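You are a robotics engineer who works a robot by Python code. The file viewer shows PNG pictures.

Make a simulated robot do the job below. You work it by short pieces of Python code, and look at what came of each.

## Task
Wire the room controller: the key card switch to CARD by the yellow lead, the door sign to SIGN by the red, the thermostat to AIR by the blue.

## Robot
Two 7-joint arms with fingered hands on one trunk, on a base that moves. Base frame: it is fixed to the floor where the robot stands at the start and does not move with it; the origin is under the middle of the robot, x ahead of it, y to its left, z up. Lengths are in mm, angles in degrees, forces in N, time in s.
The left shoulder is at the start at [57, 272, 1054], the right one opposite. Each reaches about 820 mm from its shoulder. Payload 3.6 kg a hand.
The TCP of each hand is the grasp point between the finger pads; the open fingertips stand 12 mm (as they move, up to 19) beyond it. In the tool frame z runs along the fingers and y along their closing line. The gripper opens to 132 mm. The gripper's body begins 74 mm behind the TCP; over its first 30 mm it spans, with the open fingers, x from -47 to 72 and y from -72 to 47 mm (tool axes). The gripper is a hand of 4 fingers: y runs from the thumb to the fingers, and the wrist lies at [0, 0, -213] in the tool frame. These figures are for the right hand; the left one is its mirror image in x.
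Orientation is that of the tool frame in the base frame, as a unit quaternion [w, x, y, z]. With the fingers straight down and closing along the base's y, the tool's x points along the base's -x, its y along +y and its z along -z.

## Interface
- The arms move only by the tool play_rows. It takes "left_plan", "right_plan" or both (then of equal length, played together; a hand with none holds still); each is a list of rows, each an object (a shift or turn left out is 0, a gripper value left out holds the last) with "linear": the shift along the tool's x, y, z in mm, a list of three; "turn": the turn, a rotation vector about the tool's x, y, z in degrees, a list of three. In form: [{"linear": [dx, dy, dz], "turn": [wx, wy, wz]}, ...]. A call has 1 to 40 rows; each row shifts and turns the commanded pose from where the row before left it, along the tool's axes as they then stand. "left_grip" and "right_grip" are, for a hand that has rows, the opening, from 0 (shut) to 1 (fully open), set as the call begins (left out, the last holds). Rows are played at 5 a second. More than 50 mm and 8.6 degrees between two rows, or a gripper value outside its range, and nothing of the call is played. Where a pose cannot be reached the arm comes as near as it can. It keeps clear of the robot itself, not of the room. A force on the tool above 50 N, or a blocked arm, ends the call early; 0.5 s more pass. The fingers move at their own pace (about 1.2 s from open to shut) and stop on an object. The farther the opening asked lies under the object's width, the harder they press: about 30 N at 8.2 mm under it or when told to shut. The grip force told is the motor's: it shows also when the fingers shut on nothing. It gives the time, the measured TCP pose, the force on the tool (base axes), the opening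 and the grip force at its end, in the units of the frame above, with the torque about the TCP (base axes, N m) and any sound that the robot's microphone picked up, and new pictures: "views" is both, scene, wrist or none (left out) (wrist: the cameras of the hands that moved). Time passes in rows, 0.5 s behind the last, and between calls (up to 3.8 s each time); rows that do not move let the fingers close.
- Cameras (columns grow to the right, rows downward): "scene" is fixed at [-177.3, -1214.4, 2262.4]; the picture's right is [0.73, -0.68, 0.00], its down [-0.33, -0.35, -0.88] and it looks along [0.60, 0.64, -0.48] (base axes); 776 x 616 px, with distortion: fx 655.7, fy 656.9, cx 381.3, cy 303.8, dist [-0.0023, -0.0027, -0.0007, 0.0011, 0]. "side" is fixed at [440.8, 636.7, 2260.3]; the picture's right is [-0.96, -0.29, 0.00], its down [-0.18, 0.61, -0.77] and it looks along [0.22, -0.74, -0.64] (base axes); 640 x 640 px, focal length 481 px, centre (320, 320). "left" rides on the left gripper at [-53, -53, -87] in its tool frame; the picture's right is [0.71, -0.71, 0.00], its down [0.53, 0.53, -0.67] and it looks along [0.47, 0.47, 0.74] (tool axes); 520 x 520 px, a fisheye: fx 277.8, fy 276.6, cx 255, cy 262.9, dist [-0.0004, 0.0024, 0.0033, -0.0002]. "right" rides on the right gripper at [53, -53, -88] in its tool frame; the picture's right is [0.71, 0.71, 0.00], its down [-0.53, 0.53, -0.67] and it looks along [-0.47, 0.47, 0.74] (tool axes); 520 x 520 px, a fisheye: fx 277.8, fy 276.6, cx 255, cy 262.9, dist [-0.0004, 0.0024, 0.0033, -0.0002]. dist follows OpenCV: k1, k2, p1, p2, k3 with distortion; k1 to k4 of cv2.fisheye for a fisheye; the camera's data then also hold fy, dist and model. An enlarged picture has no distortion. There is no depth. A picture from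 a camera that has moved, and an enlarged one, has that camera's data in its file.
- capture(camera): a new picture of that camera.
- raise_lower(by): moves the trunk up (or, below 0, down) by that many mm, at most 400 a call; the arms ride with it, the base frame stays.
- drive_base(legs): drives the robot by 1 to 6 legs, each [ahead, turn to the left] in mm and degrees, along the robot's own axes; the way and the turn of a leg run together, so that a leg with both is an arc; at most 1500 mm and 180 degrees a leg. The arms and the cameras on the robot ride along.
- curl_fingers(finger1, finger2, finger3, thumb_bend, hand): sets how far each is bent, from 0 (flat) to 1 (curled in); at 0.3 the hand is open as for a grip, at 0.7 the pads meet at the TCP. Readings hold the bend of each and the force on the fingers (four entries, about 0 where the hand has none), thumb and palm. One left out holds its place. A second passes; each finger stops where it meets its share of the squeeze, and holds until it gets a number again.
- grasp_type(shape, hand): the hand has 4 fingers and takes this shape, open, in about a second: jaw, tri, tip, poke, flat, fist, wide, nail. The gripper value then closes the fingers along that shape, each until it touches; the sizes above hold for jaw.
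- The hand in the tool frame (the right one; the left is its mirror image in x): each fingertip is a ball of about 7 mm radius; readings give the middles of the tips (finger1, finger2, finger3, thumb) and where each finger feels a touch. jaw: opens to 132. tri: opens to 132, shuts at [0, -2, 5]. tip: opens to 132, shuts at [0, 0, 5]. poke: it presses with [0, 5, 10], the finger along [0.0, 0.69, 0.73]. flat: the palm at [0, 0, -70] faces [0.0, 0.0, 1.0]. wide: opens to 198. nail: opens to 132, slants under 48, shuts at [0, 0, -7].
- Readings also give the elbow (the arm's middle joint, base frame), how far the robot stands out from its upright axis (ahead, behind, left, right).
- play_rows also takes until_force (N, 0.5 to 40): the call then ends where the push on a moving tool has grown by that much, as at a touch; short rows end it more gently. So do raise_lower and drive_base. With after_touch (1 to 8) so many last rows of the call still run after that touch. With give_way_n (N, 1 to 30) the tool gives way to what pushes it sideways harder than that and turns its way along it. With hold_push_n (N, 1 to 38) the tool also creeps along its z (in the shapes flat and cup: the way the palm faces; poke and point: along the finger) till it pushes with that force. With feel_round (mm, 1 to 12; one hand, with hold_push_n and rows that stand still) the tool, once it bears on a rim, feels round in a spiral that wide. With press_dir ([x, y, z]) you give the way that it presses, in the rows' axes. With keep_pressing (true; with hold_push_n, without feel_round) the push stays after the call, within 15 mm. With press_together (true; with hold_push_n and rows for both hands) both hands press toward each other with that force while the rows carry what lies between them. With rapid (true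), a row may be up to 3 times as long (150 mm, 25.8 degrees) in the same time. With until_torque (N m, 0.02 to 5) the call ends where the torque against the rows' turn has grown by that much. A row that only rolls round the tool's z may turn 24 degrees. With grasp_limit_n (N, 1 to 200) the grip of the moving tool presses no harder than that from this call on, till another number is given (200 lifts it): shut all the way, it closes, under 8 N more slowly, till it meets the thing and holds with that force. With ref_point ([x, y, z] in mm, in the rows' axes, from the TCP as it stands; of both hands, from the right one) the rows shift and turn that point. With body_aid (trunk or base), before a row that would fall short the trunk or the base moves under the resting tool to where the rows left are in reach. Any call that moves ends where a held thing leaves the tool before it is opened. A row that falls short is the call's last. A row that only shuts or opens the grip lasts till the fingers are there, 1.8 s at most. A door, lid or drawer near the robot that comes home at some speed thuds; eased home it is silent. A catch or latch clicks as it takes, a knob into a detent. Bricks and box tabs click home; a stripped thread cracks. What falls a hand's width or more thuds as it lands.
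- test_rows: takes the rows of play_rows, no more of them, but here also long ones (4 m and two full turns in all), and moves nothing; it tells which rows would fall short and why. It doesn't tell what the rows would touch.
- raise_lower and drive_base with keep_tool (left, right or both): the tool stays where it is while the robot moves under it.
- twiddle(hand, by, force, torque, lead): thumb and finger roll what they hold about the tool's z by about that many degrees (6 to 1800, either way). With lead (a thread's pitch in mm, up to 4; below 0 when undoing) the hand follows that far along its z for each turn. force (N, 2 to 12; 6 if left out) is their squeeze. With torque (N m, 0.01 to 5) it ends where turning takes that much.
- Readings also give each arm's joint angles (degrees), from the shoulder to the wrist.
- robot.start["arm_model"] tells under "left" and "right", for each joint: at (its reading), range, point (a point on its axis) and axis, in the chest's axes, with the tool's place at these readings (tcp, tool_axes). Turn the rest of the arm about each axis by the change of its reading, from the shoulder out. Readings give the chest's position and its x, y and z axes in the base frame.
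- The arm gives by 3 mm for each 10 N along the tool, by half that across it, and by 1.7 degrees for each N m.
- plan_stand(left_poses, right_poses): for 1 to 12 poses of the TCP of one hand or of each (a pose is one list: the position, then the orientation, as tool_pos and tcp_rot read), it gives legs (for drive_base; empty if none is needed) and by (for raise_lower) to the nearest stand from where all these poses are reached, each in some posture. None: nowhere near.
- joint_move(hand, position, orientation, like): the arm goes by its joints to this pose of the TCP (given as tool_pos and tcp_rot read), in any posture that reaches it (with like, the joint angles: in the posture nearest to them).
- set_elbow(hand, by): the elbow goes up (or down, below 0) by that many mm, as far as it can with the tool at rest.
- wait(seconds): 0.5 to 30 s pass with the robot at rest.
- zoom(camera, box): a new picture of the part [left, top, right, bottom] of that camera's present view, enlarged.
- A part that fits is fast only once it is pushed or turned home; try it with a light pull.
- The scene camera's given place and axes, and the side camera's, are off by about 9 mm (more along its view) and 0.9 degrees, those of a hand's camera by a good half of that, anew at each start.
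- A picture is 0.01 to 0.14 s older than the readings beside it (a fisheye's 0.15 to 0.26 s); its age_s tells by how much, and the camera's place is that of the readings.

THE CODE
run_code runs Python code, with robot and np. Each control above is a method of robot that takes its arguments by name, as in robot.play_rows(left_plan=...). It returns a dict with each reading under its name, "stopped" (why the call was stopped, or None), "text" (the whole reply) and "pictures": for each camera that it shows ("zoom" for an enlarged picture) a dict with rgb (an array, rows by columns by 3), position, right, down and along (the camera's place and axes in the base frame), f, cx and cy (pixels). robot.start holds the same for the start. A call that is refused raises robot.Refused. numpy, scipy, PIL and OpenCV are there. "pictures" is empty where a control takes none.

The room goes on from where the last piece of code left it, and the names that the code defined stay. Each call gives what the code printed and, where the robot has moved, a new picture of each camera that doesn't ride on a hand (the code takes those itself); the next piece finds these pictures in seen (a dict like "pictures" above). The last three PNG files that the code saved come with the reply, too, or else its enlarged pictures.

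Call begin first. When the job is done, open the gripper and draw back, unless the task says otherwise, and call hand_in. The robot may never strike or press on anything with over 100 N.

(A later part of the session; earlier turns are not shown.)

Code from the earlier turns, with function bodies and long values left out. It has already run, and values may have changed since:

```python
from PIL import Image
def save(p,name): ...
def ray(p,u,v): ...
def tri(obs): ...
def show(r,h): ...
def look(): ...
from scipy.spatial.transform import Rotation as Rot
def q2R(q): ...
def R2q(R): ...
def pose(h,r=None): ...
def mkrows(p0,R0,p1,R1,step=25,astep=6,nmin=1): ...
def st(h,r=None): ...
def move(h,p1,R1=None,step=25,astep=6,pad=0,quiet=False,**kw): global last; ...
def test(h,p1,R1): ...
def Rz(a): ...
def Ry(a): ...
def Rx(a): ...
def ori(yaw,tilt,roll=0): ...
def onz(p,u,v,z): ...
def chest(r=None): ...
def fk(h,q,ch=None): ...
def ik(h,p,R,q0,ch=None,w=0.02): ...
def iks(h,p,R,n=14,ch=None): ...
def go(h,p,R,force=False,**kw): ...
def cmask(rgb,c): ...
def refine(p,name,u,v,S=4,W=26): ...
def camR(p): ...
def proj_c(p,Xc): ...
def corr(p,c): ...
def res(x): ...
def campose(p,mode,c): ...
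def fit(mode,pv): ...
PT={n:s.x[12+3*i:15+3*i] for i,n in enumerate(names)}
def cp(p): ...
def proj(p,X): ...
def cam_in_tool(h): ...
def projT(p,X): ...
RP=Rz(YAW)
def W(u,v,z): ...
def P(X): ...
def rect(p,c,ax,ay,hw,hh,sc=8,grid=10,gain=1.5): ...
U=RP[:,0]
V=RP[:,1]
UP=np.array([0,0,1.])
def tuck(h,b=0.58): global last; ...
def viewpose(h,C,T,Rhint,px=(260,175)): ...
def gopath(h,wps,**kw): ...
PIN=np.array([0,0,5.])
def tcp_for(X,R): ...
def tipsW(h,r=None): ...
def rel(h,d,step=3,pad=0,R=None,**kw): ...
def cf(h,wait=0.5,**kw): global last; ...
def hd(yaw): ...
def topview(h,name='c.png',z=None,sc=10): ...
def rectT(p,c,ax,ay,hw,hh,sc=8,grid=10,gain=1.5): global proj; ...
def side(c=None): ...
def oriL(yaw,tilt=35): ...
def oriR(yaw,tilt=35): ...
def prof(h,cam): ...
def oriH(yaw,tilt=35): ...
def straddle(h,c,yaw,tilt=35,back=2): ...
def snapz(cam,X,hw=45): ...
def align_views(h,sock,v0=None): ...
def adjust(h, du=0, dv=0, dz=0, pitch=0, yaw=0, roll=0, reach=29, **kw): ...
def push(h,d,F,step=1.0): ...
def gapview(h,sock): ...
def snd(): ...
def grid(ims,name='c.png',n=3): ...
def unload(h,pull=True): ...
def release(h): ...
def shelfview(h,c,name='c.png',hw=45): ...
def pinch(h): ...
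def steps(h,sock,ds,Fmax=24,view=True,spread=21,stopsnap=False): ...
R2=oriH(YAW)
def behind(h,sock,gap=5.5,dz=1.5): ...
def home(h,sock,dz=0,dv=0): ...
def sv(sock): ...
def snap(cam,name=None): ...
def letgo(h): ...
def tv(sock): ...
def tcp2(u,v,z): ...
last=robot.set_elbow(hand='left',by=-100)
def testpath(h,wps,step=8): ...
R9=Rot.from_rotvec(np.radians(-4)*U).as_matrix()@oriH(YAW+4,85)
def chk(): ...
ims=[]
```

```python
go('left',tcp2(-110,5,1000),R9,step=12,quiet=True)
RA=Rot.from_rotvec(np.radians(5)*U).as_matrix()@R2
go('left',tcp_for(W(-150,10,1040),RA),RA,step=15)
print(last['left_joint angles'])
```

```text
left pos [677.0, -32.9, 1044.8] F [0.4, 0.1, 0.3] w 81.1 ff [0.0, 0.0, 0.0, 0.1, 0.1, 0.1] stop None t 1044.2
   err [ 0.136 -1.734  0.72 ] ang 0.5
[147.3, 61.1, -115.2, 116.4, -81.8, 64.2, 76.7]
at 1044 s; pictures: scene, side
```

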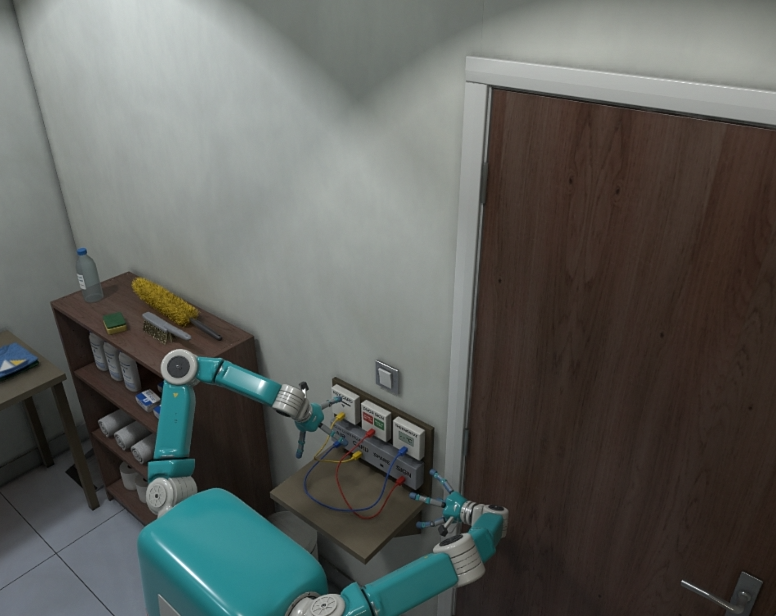

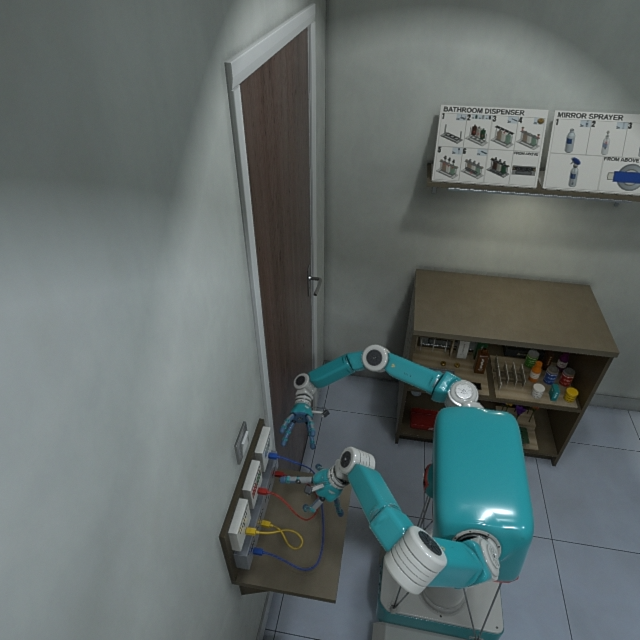

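```python
cf('left',finger1=0.45,finger3=0.45,thumb_bend=0.35,wait=1.5)
cf('left',finger2=1.0,wait=3)
cf('left',thumb_bend=1.0,wait=3)
cf('left',finger1=0.66,finger3=0.66,wait=1.5)
go('left',tcp_for(W(-108,13,945),RA),RA,step=10,until_force=2.5,pad=1)
print([P(t).round(0) for t in tipsW('left')])
chk()
```

```text
{'finger1': 0.45, 'finger3': 0.45, 'thumb_bend': 0.35} [0.45, 0.0, 0.45, 0.34] [[-47.6, 0.1, 4.8], [-0.2, 99.6, -11.6], [48.2, -0.8, 5.5], [0.2, -64.1, 5.9]] [0.0, 0.0, 0.0, 0.0, 0.0, 0.0]
{'finger2': 1.0} [0.45, 0.97, 0.45, 0.37] [[-47.6, 0.1, 4.8], [-0.1, -17.9, -34.0], [48.2, -0.8, 5.5], [-1.0, -65.0, 5.4]] [0.1, 0.0, 0.0, 0.1, 0.1, 0.1]
{'thumb_bend': 1.0} [0.45, 1.0, 0.45, 0.86] [[-47.6, 0.1, 4.8], [-0.5, -15.0, -39.7], [48.2, -0.8, 5.5], [-0.2, 14.0, -18.7]] [0.1, 0.1, 0.0, 0.0, 0.0, 0.0]
{'finger1': 0.66, 'finger3': 0.66} [0.66, 1.0, 0.66, 0.86] [[-14.5, 0.5, 5.3], [-0.5, -15.0, -39.7], [12.9, -0.6, 4.8], [-0.2, 14.0, -18.7]] [0.0, 0.0, 0.1, 0.0, 0.0, 0.0]
left pos [717.3, -21.9, 948.8] F [0.3, -0.7, 0.3] w 17.3 ff [0.0, 0.0, 0.0, 0.0, 0.0, 0.0] stop None t 1062.6
   err [-0.871  1.098 -0.28 ] ang 0.5
[array([-109.,   29.,  946.]), array([-122.,   11.,  990.]), array([-108.,    1.,  944.]), array([-135.,   13.,  957.])]
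at 1064 s; pictures: scene, side, b.png, a.png
```

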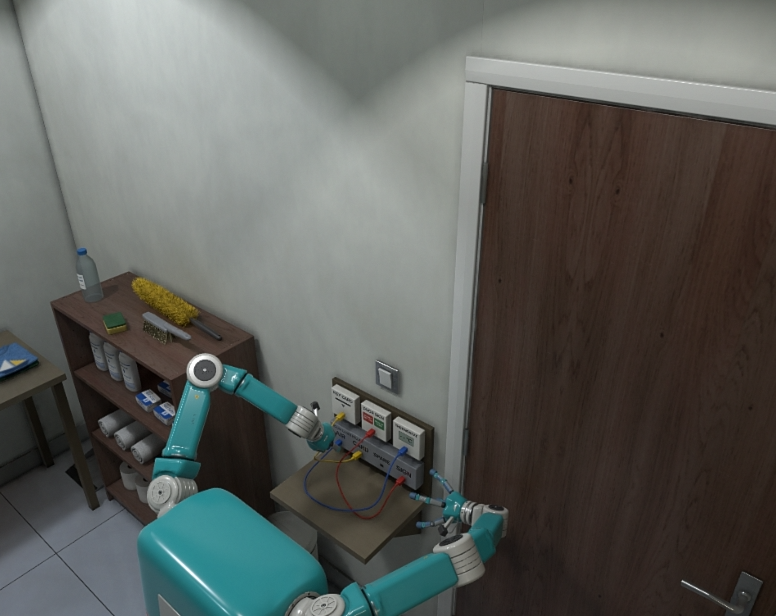

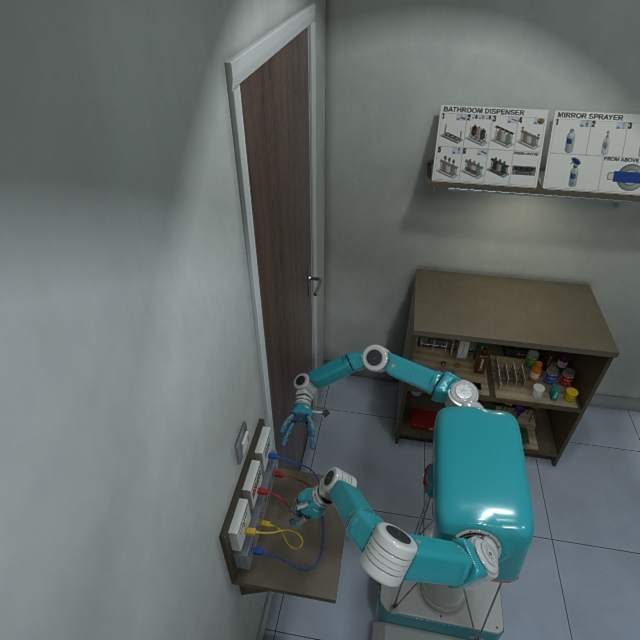

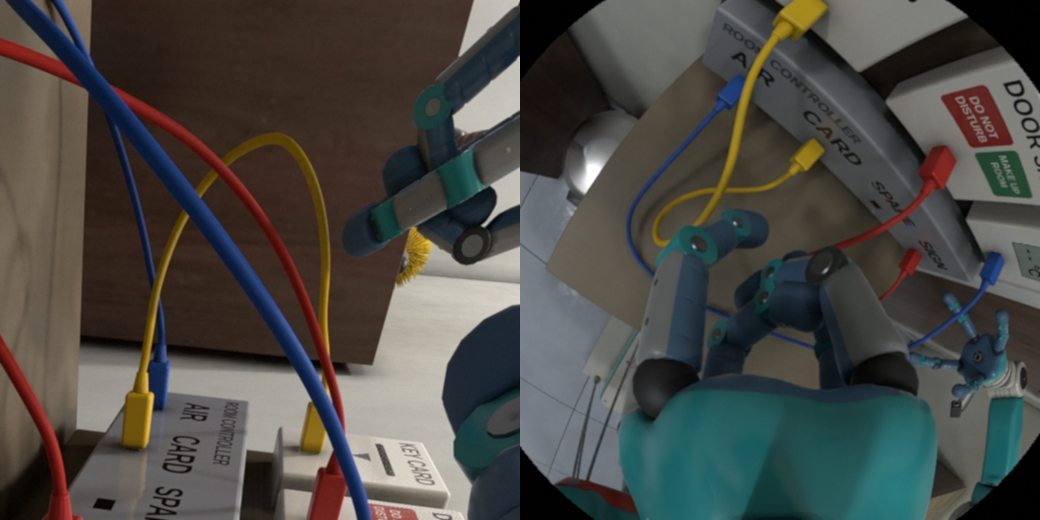

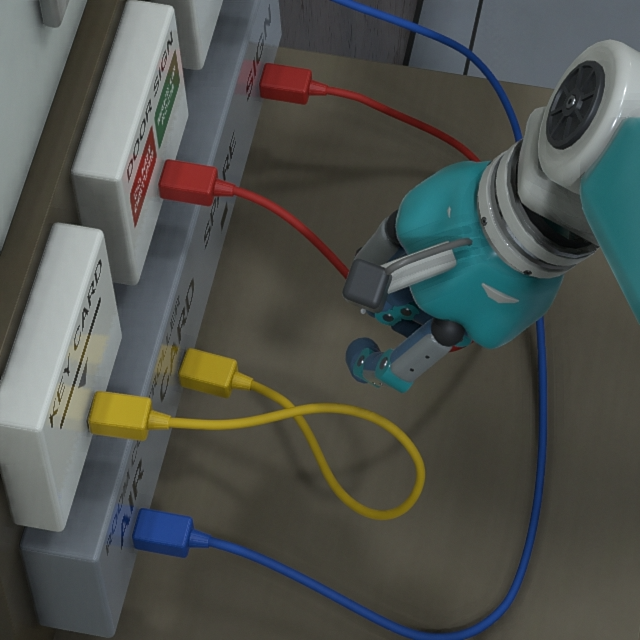

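```python
go('left',tcp_for(W(-78,11,902),RA),RA,step=4,until_force=2)
if not last['stopped']: go('left',tcp_for(W(-53,5,866),RA),RA,step=3,until_force=2,pad=1)
print([P(t).round(0) for t in tipsW('left')])
chk()
```

```text
left pos [748.1, -22.0, 905.4] F [0.3, 0.0, -0.5] w 16.7 ff [0.1, 0.1, 0.0, 0.1, 0.1, 0.0] stop None t 1067.0
   err [-0.088 -0.726 -0.68 ] ang 0.3
left pos [775.7, -26.0, 870.8] F [-0.4, -0.2, 0.3] w 16.3 ff [0.1, 0.1, 0.0, 0.1, 0.0, 0.0] stop None t 1070.3
   err [ 1.962 -1.862  0.72 ] ang 0.3
[array([-52.,  16., 867.]), array([-65.,  -1., 914.]), array([-51., -10., 866.]), array([-76.,   3., 877.])]
at 1071 s; pictures: scene, side, b.png, a.png
```

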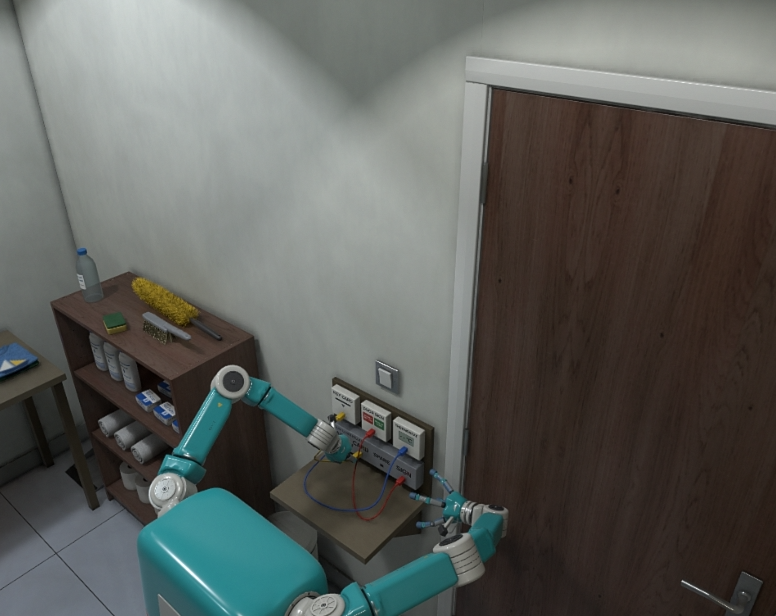

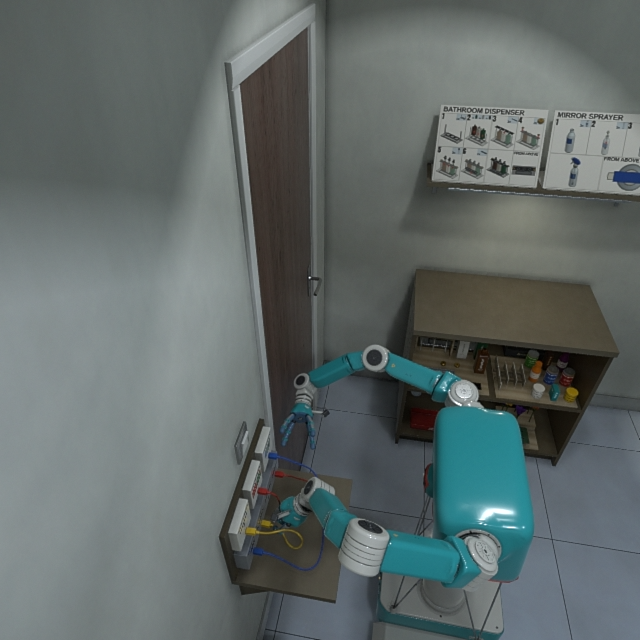

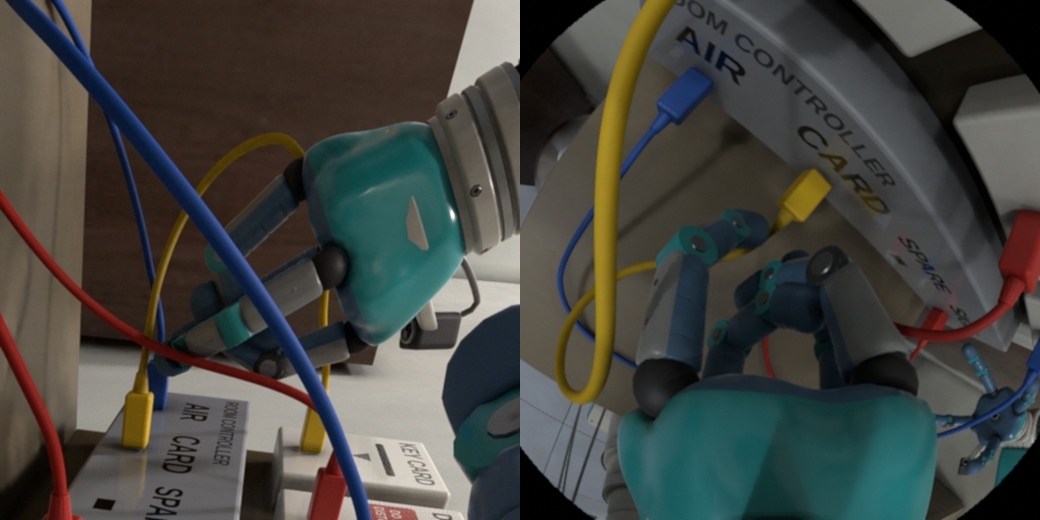

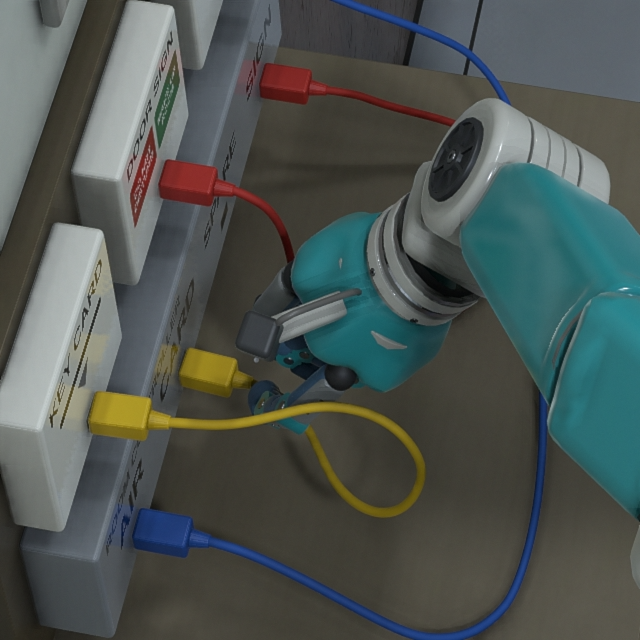

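```python
cf('left',finger1=0.635,finger3=0.635,wait=0.7)
go('left',tcp_for(W(-45,3,847.2),RA),RA,step=2,until_force=2,pad=1)
print([P(t).round(1) for t in tipsW('left')],last['left_finger forces'])
zs,zt=align_views('left','CARD')
a=snapz('right',W(-70,0,890),70); Image.fromarray(np.clip(a['rgb']*1.5,0,255).astype(np.uint8)).save('c.png')
```

```text
{'finger1': 0.635, 'finger3': 0.635} [0.63, 1.0, 0.63, 0.87] [[-17.7, -0.5, 5.1], [0.6, -14.9, -41.4], [17.7, -0.1, 5.0], [0.4, 15.1, -19.1]] [0.0, 0.0, 0.1, 0.1, 0.0, 0.1]
left pos [781.3, -25.7, 849.2] F [1.0, -0.1, 0.0] w 19.7 ff [0.0, 0.0, 0.1, 0.1, 0.0, 0.0] stop None t 1075.7
   err [-0.624 -0.566 -2.08 ] ang 0.4
[array([-45.1,  20.1, 846.9]), array([-60. ,  -2.1, 891.5]), array([-45.7, -15.1, 843.6]), array([-72.5,   1.8, 857.3])] [0.0, 0.0, 0.1, 0.1, 0.0, 0.0]
at 1077 s; pictures: scene, side, a.png, b.png, c.png
```

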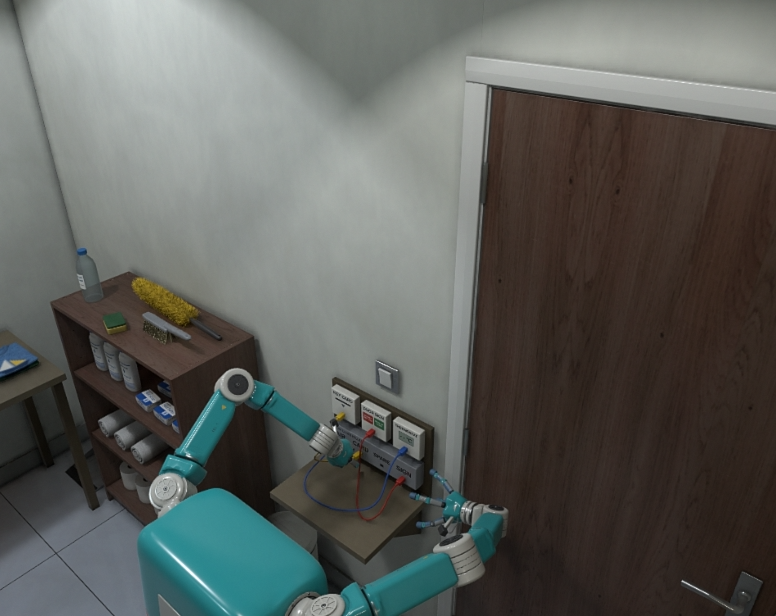

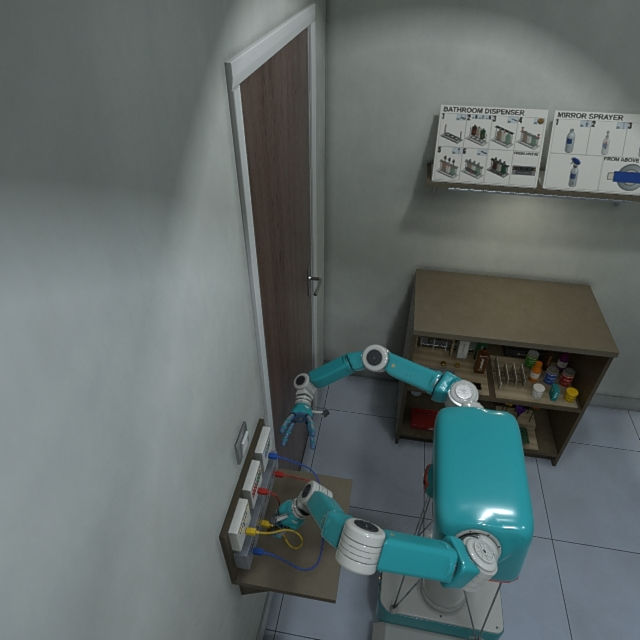

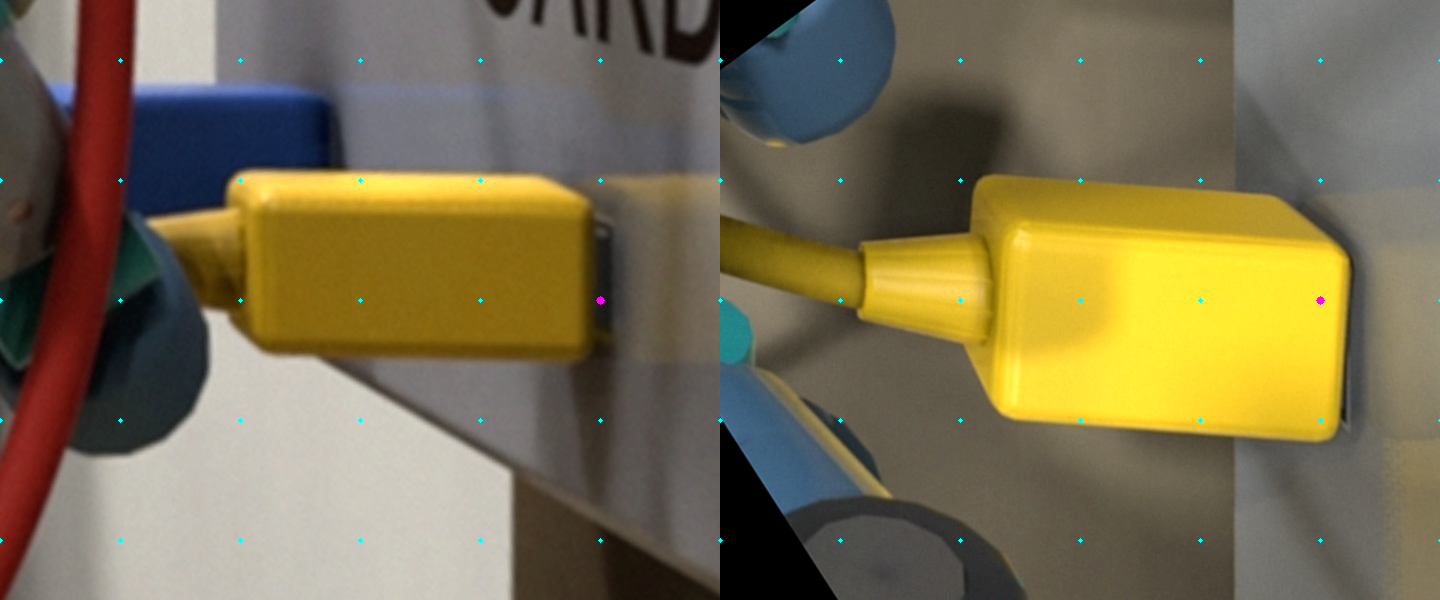

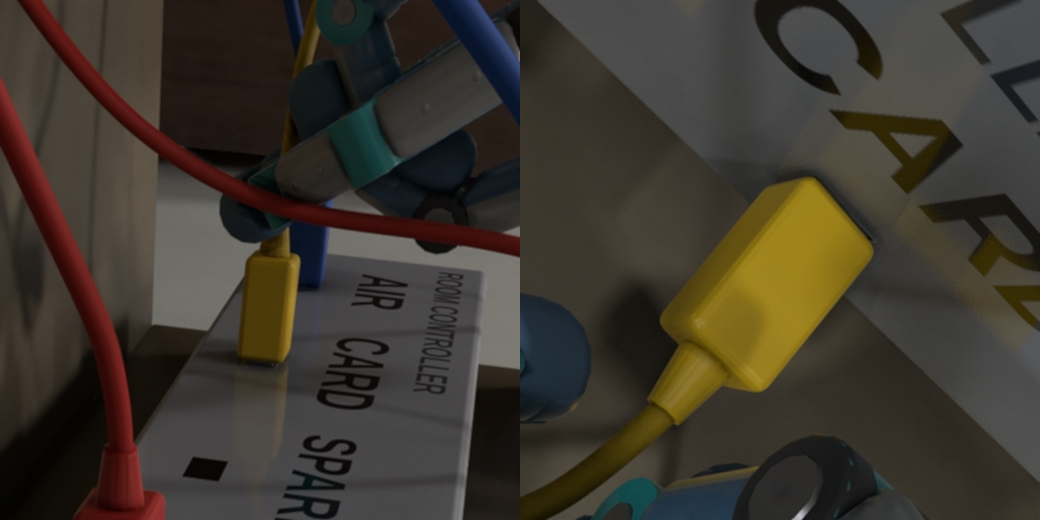

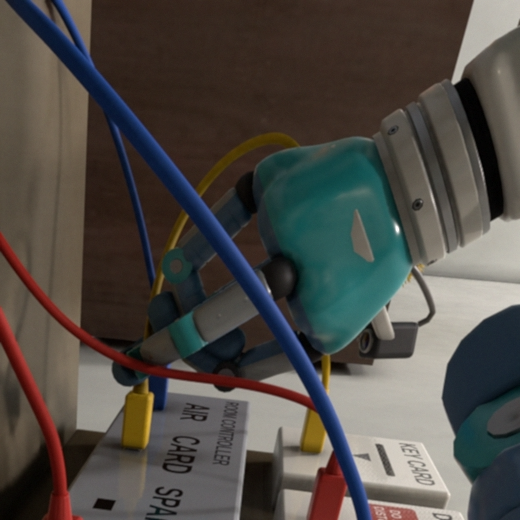

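```python
adjust('left',du=2,dz=2.5,dv=-0.5,quiet=True)
cf('left',finger1=0.68,finger3=0.68)
cf('left',finger1=0.705,finger3=0.705,wait=0.7)
rel('left',-V*2,step=1,pad=1,quiet=True)
steps('left','CARD',[2.5,2,2,2,2,1.5,1.5,1.5,1.5],Fmax=13,stopsnap=True)
S=PT['CARD']; Image.fromarray(rect(snapz('left',S-U*15,70),S,U,-V,50,25,12,gain=1.8)[:,:720]).save('a.png')
```

```text
{'finger1': 0.68, 'finger3': 0.68} [0.68, 1.0, 0.68, 0.87] [[-10.8, -0.1, 4.4], [0.8, -14.6, -40.8], [10.5, -0.1, 5.1], [0.1, 15.1, -19.7]] [0.0, 0.0, 0.0, 0.0, 0.1, 0.0]
{'finger1': 0.705, 'finger3': 0.705} [0.68, 1.0, 0.71, 0.87] [[-9.1, 0.4, 6.2], [0.1, -16.1, -41.6], [5.8, 0.4, 4.0], [0.1, 15.1, -19.7]] [0.0, 0.0, 0.5, 0.0, 0.0, 0.0]
0 [-3.6  0.2  0.1] [-42.4   0.9 848.6] [-8.   0.   4.6] [6.6 0.2 5.2] [0.8, 0.0, 1.8, 0.0, 0.1, 0.0] []
1 [-7.   0.3  0. ] [-42.    0.7 848.4] [-9.4  0.4  6.3] [ 5.5 -0.2  4.7] [1.1, 0.0, 2.7, 0.0, 0.0, 0.1] []
2 [-5.3  0.4  0.5] [-38.1   1.8 849. ] [-4.9 -0.3  5.8] [11.   0.2  6. ] [3.1, 0.1, 2.3, 0.0, 0.1, 0.0] []
3 [-3.1 -1.5  1.1] [-36.3   0.  848.2] [-13.2  -0.4   7.4] [ 3.8 -0.3  4.3] [0.5, 0.0, 4.5, 0.0, 0.0, 0.0] []
4 [-7.7 -0.9  2. ] [-37.2   0.1 847.3] [-9.9  0.   7.2] [6.6 0.3 5.9] [1.2, 0.0, 8.7, 0.0, 0.1, 0.0] []
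5 [-10.6  -1.9   0.5] [-36.9  -0.2 847.1] [-9.9  0.   7.2] [ 7.1 -0.2  4.8] [2.1, 0.0, 11.0, 0.0, 0.1, 0.1] []
6 [-14.   -1.8   0.3] [-36.1  -0.6 846.4] [-9.9  0.   7.2] [ 7.1 -0.2  4.8] [2.7, 0.0, 13.9, 0.0, 0.0, 0.1] []
at 1096 s; pictures: scene, side, c.png, a.png
```

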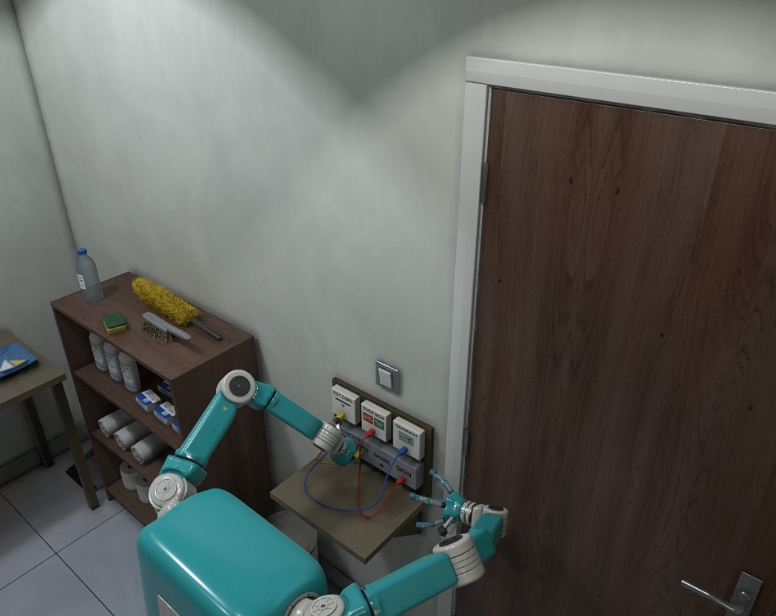

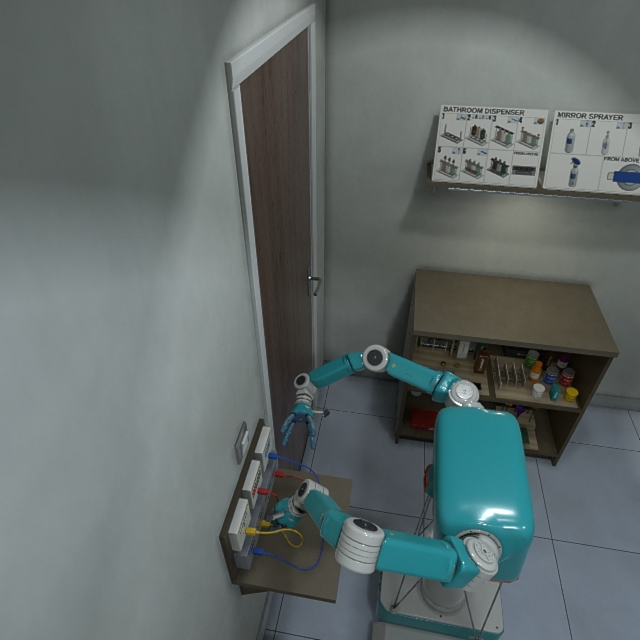

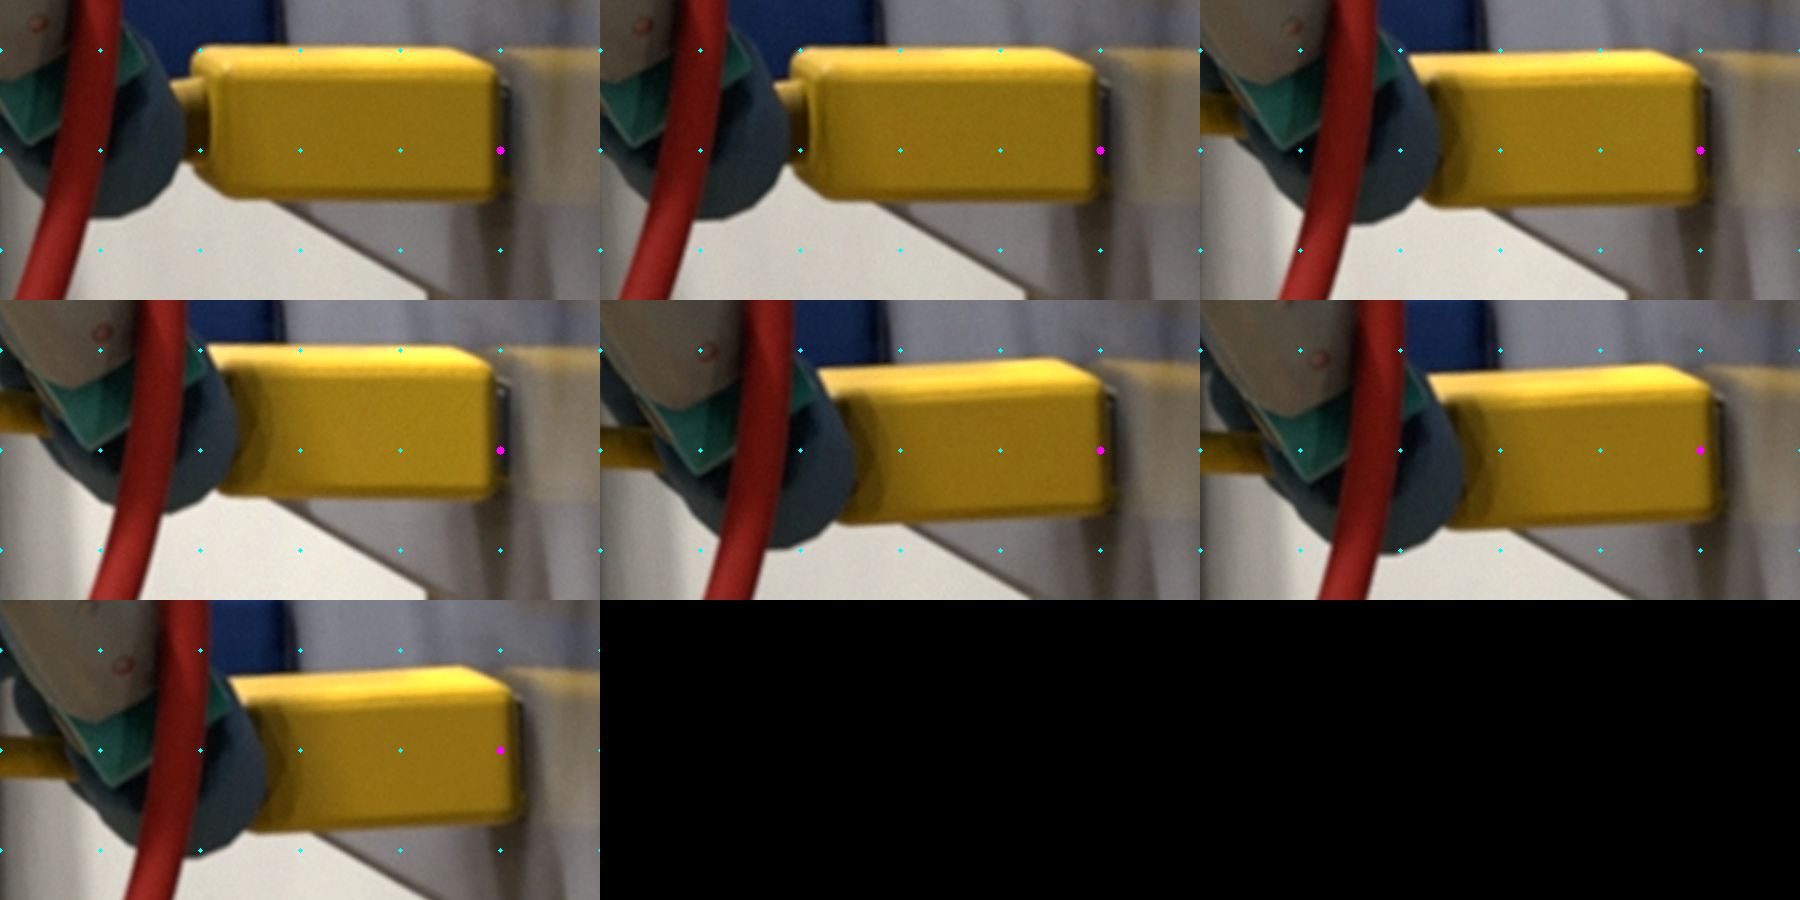

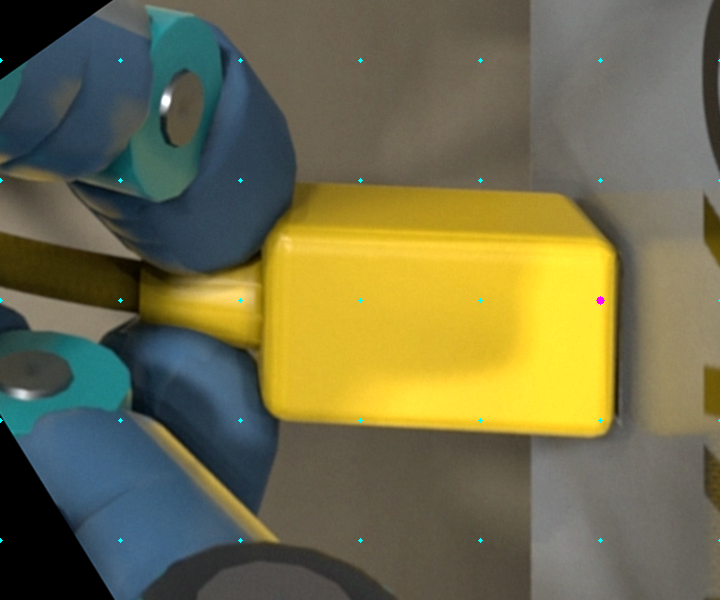

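```python
def both(sock):
    S=PT[sock]; return np.hstack([gapview('left',sock),rect(snapz('left',S-U*15,70),S,U,-V,50,15,10,gain=1.8)[:,:600]])
ims=[]
for k in range(3):
    rel('left',-V*1.1+UP*0.5,step=0.6,pad=2,quiet=True); s_=snd()
    F=RP.T@np.array(last['left_mean force']); print(k,F.round(1),P(pose('left')[0]+pose('left')[1]@PIN).round(1),last['left_finger forces'],s_)
    ims.append(both('CARD'))
    if F[1]>0.3: break
Image.fromarray(np.vstack(ims)).save('c.png')
```

```text
0 [-11.7  -1.5   0.6] [-36.2  -0.8 846.7] [2.5, 0.0, 11.7, 0.0, 0.0, 0.1] []
1 [-10.8  -1.    0.3] [-37.3  -1.4 847.7] [2.7, 0.0, 10.2, 0.1, 0.1, 0.1] []
2 [-11.7  -0.2  -0.2] [-35.3  -1.6 848.6] [3.7, 0.0, 10.5, 0.1, 0.0, 0.0] []
at 1102 s; pictures: scene, side, c.png
```

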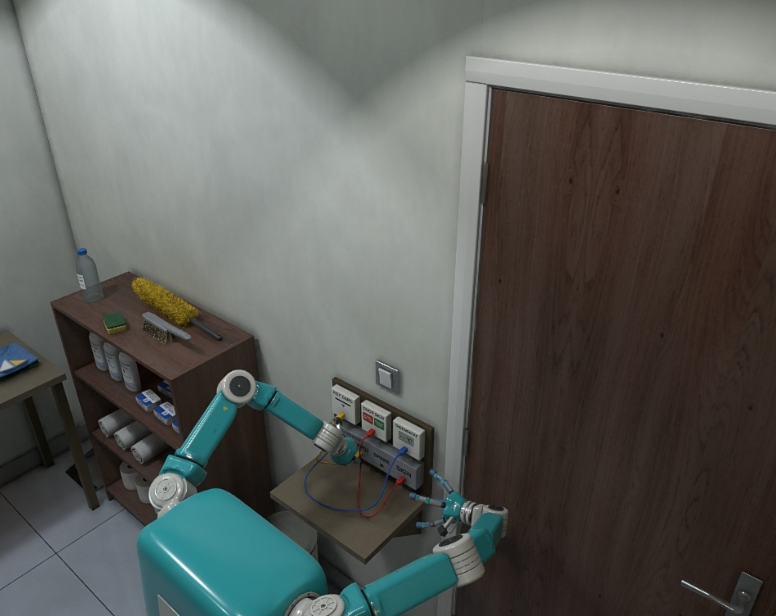

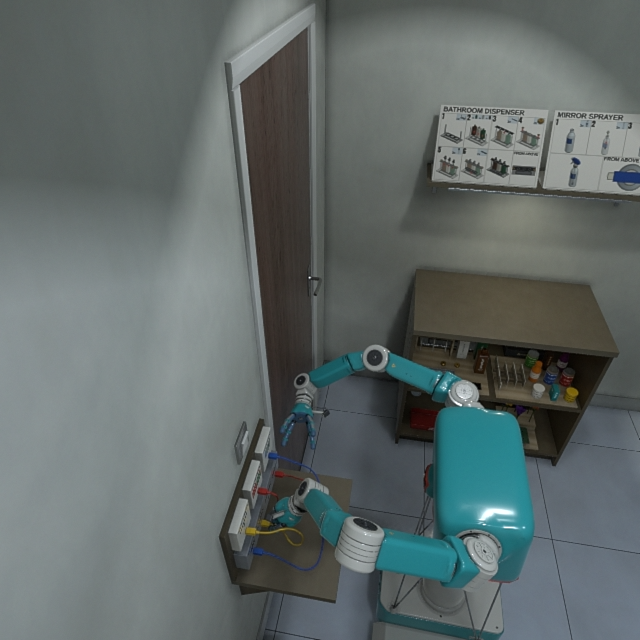

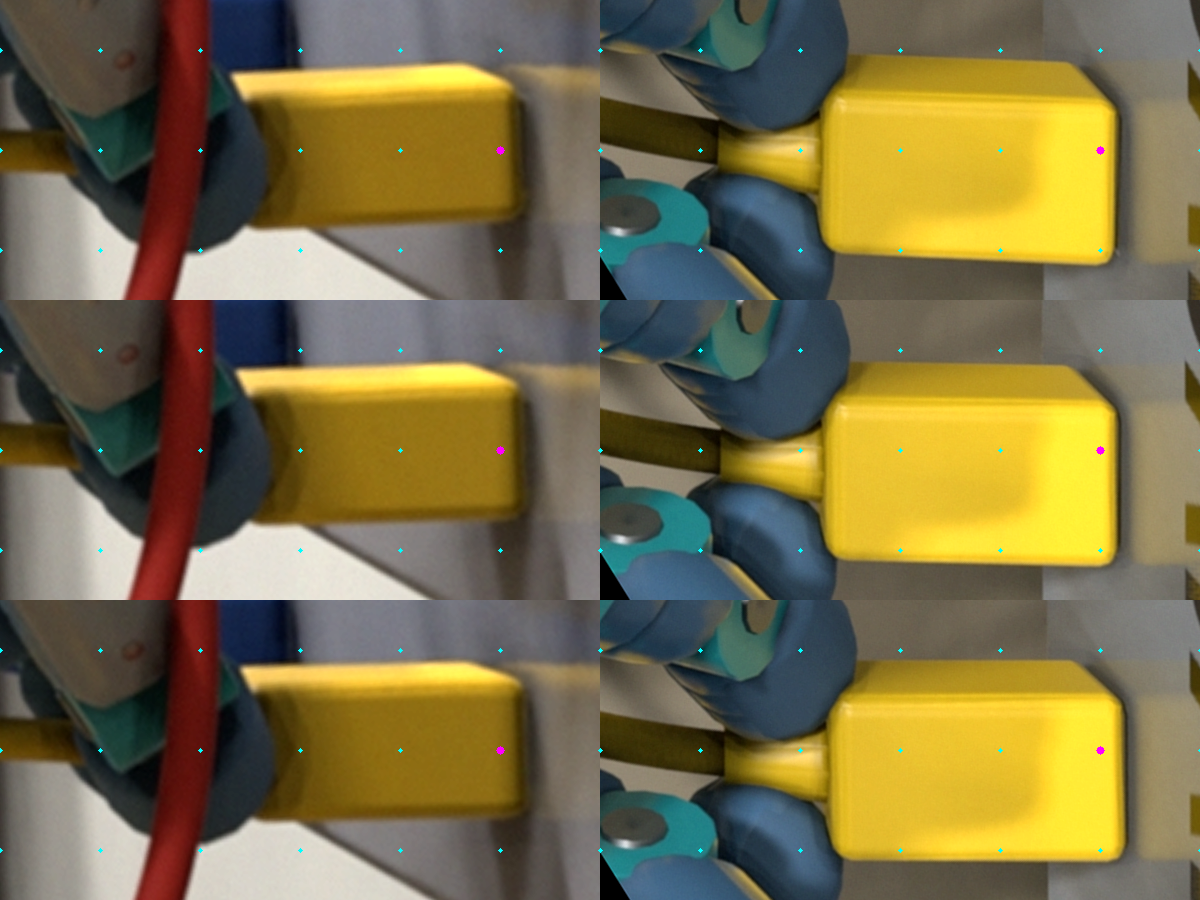

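```python
steps('left','CARD',[1.6],view=False,spread=30)
ims=[both('CARD')]
for k in range(10):
    F=RP.T@np.array(last['left_mean force'])
    if F[0]>-5: break
    rel('left',-U*min(3,max(1,(-F[0]-3)*0.3)),step=1,pad=2,quiet=True)
cf('left',finger1=0.635,finger3=0.635,wait=1)
ims.append(both('CARD'))
go('left',tcp_for(W(-53,3,866),RA),RA,step=3,until_force=2)
if not last['stopped']: go('left',tcp_for(W(-78,10,902),RA),RA,step=4,until_force=2)
ims.append(both('CARD'))
Image.fromarray(np.vstack(ims)).save('c.png'); chk()
```

```text
0 [-14.2   1.2   0.5] [-35.1  -1.9 848.6] [-10.    0.    7.6] [6.2 0.  5.3] [3.8, 0.0, 12.7, 0.0, 0.0, 0.0] []
{'finger1': 0.635, 'finger3': 0.635} [0.63, 1.0, 0.63, 0.87] [[-18.1, 0.8, 5.0], [-0.3, -15.6, -42.7], [18.1, -0.2, 4.3], [-0.2, 15.7, -19.4]] [0.1, 0.0, 0.0, 0.1, 0.1, 0.0]
left pos [772.3, -26.1, 870.8] F [-0.5, -0.9, -0.7] w 20.2 ff [0.0, 0.1, 0.1, 0.0, 0.0, 0.1] stop None t 1111.7
   err [-1.686  0.023  0.72 ] ang 0.3
left pos [751.7, -22.6, 905.2] F [0.5, 0.1, 0.1] w 20.1 ff [0.0, 0.0, 0.0, 0.0, 0.0, 0.0] stop None t 1114.3
   err [ 3.388 -0.333 -0.88 ] ang 0.3
at 1116 s; pictures: scene, side, c.png, b.png, a.png
```

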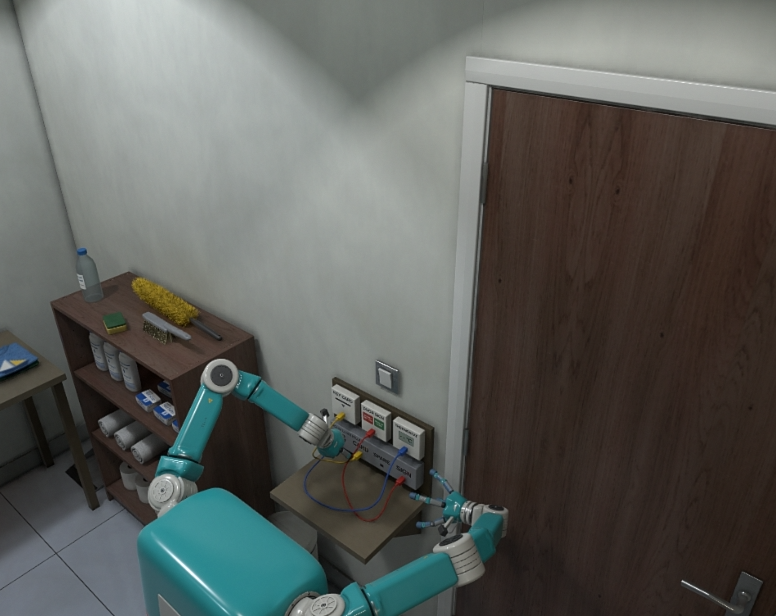

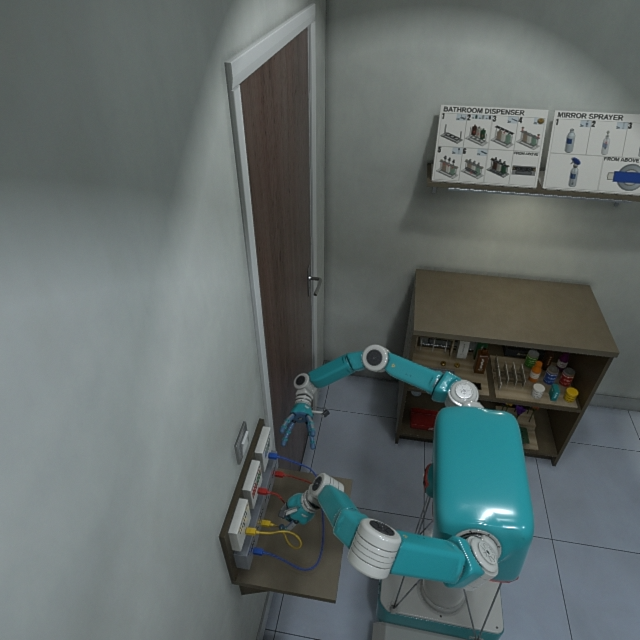

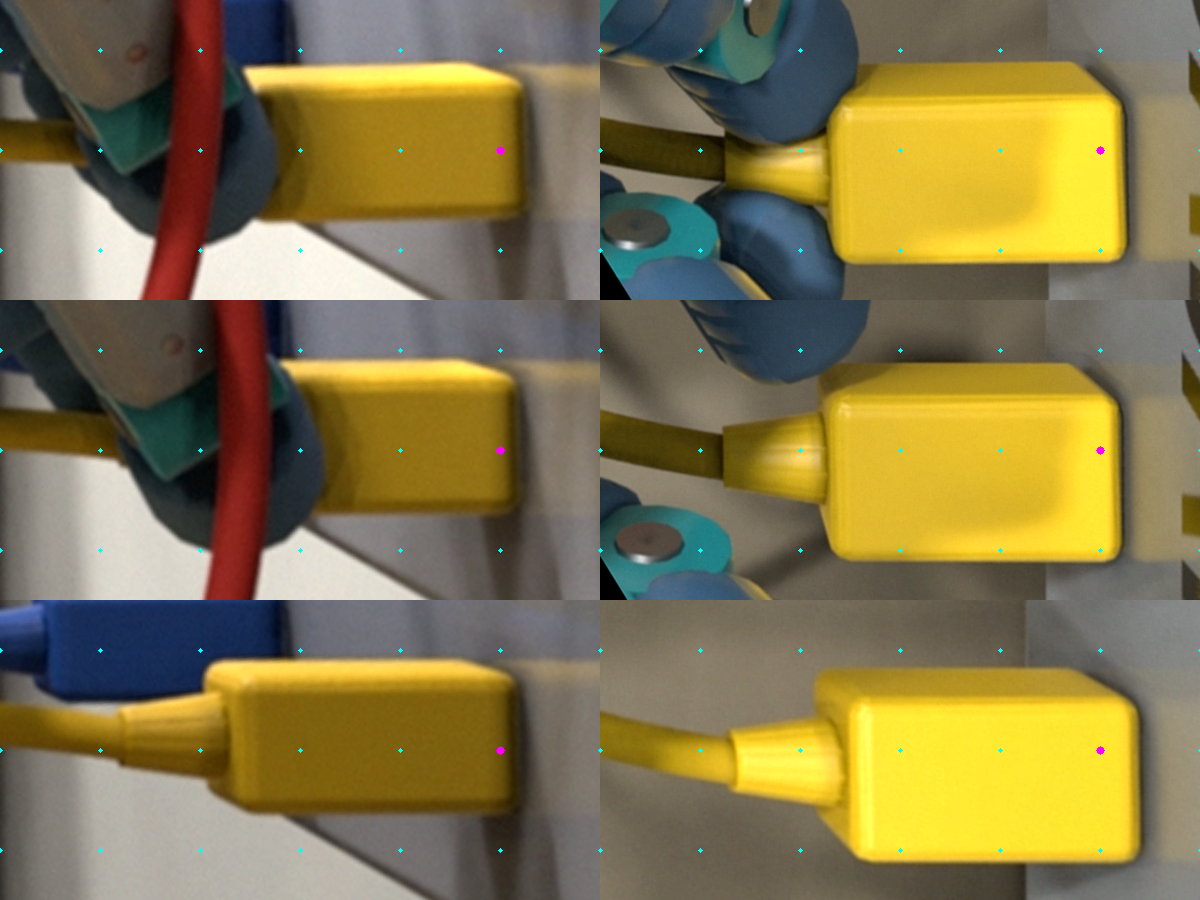

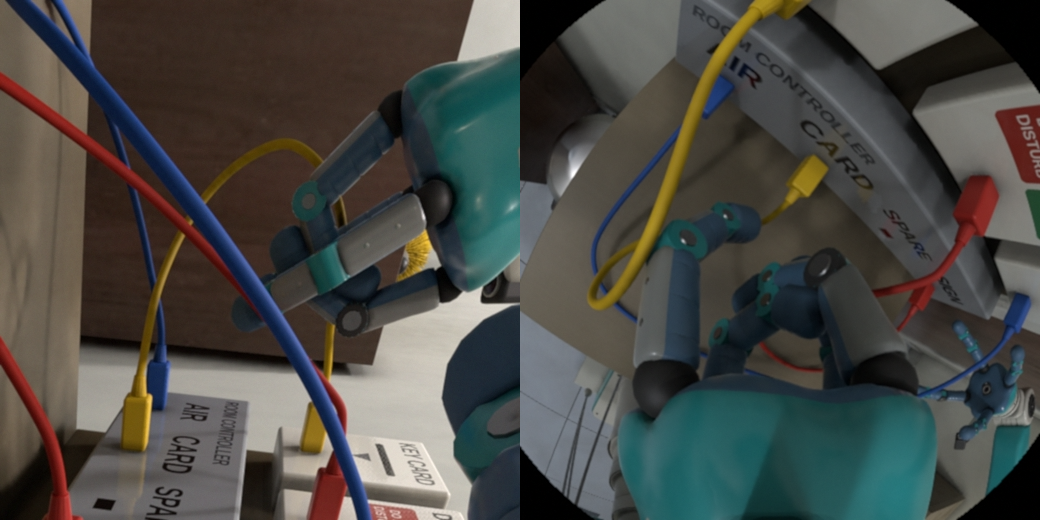

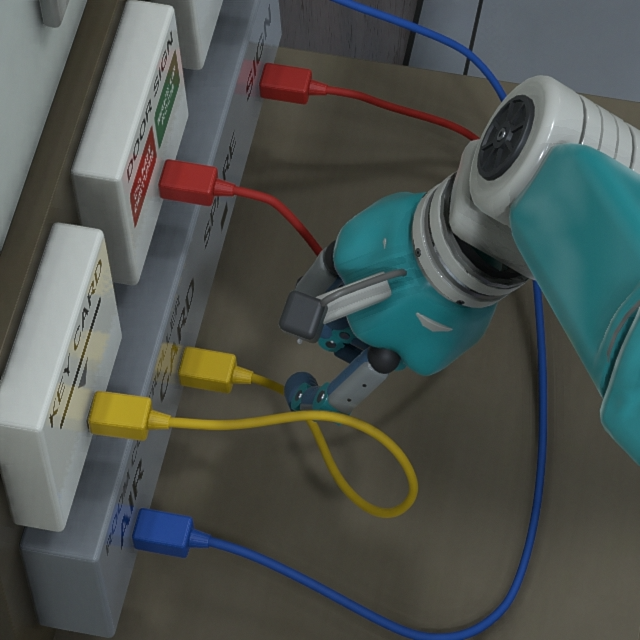

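```python
cf('left',finger1=0.68,finger3=0.68,wait=0.7)
go('left',tcp_for(W(-80,0,908),RA),RA,step=3,until_force=2)
if not last['stopped']: go('left',tcp_for(W(-105,4,965),RA),RA,step=4,until_force=2)
chk()
```

```text
{'finger1': 0.68, 'finger3': 0.68} [0.68, 1.0, 0.68, 0.88] [[-10.8, -0.2, 4.7], [0.4, -16.0, -44.3], [9.9, 0.0, 5.0], [-0.1, 15.3, -20.2]] [0.0, 0.0, 0.1, 0.0, 0.0, 0.0]
left pos [745.9, -32.0, 913.2] F [1.0, -0.1, 1.0] w 16.8 ff [0.0, 0.1, 0.0, 0.0, 0.0, 0.0] stop None t 1119.4
   err [-1.663  0.437  1.12 ] ang 0.4
left pos [722.0, -31.7, 968.5] F [0.2, 1.2, 0.5] w 17.5 ff [0.0, 0.1, 0.1, 0.0, 0.0, 0.0] stop None t 1123.0
   err [-0.261 -0.142 -0.58 ] ang 0.5
at 1124 s; pictures: scene, side, b.png, a.png
```

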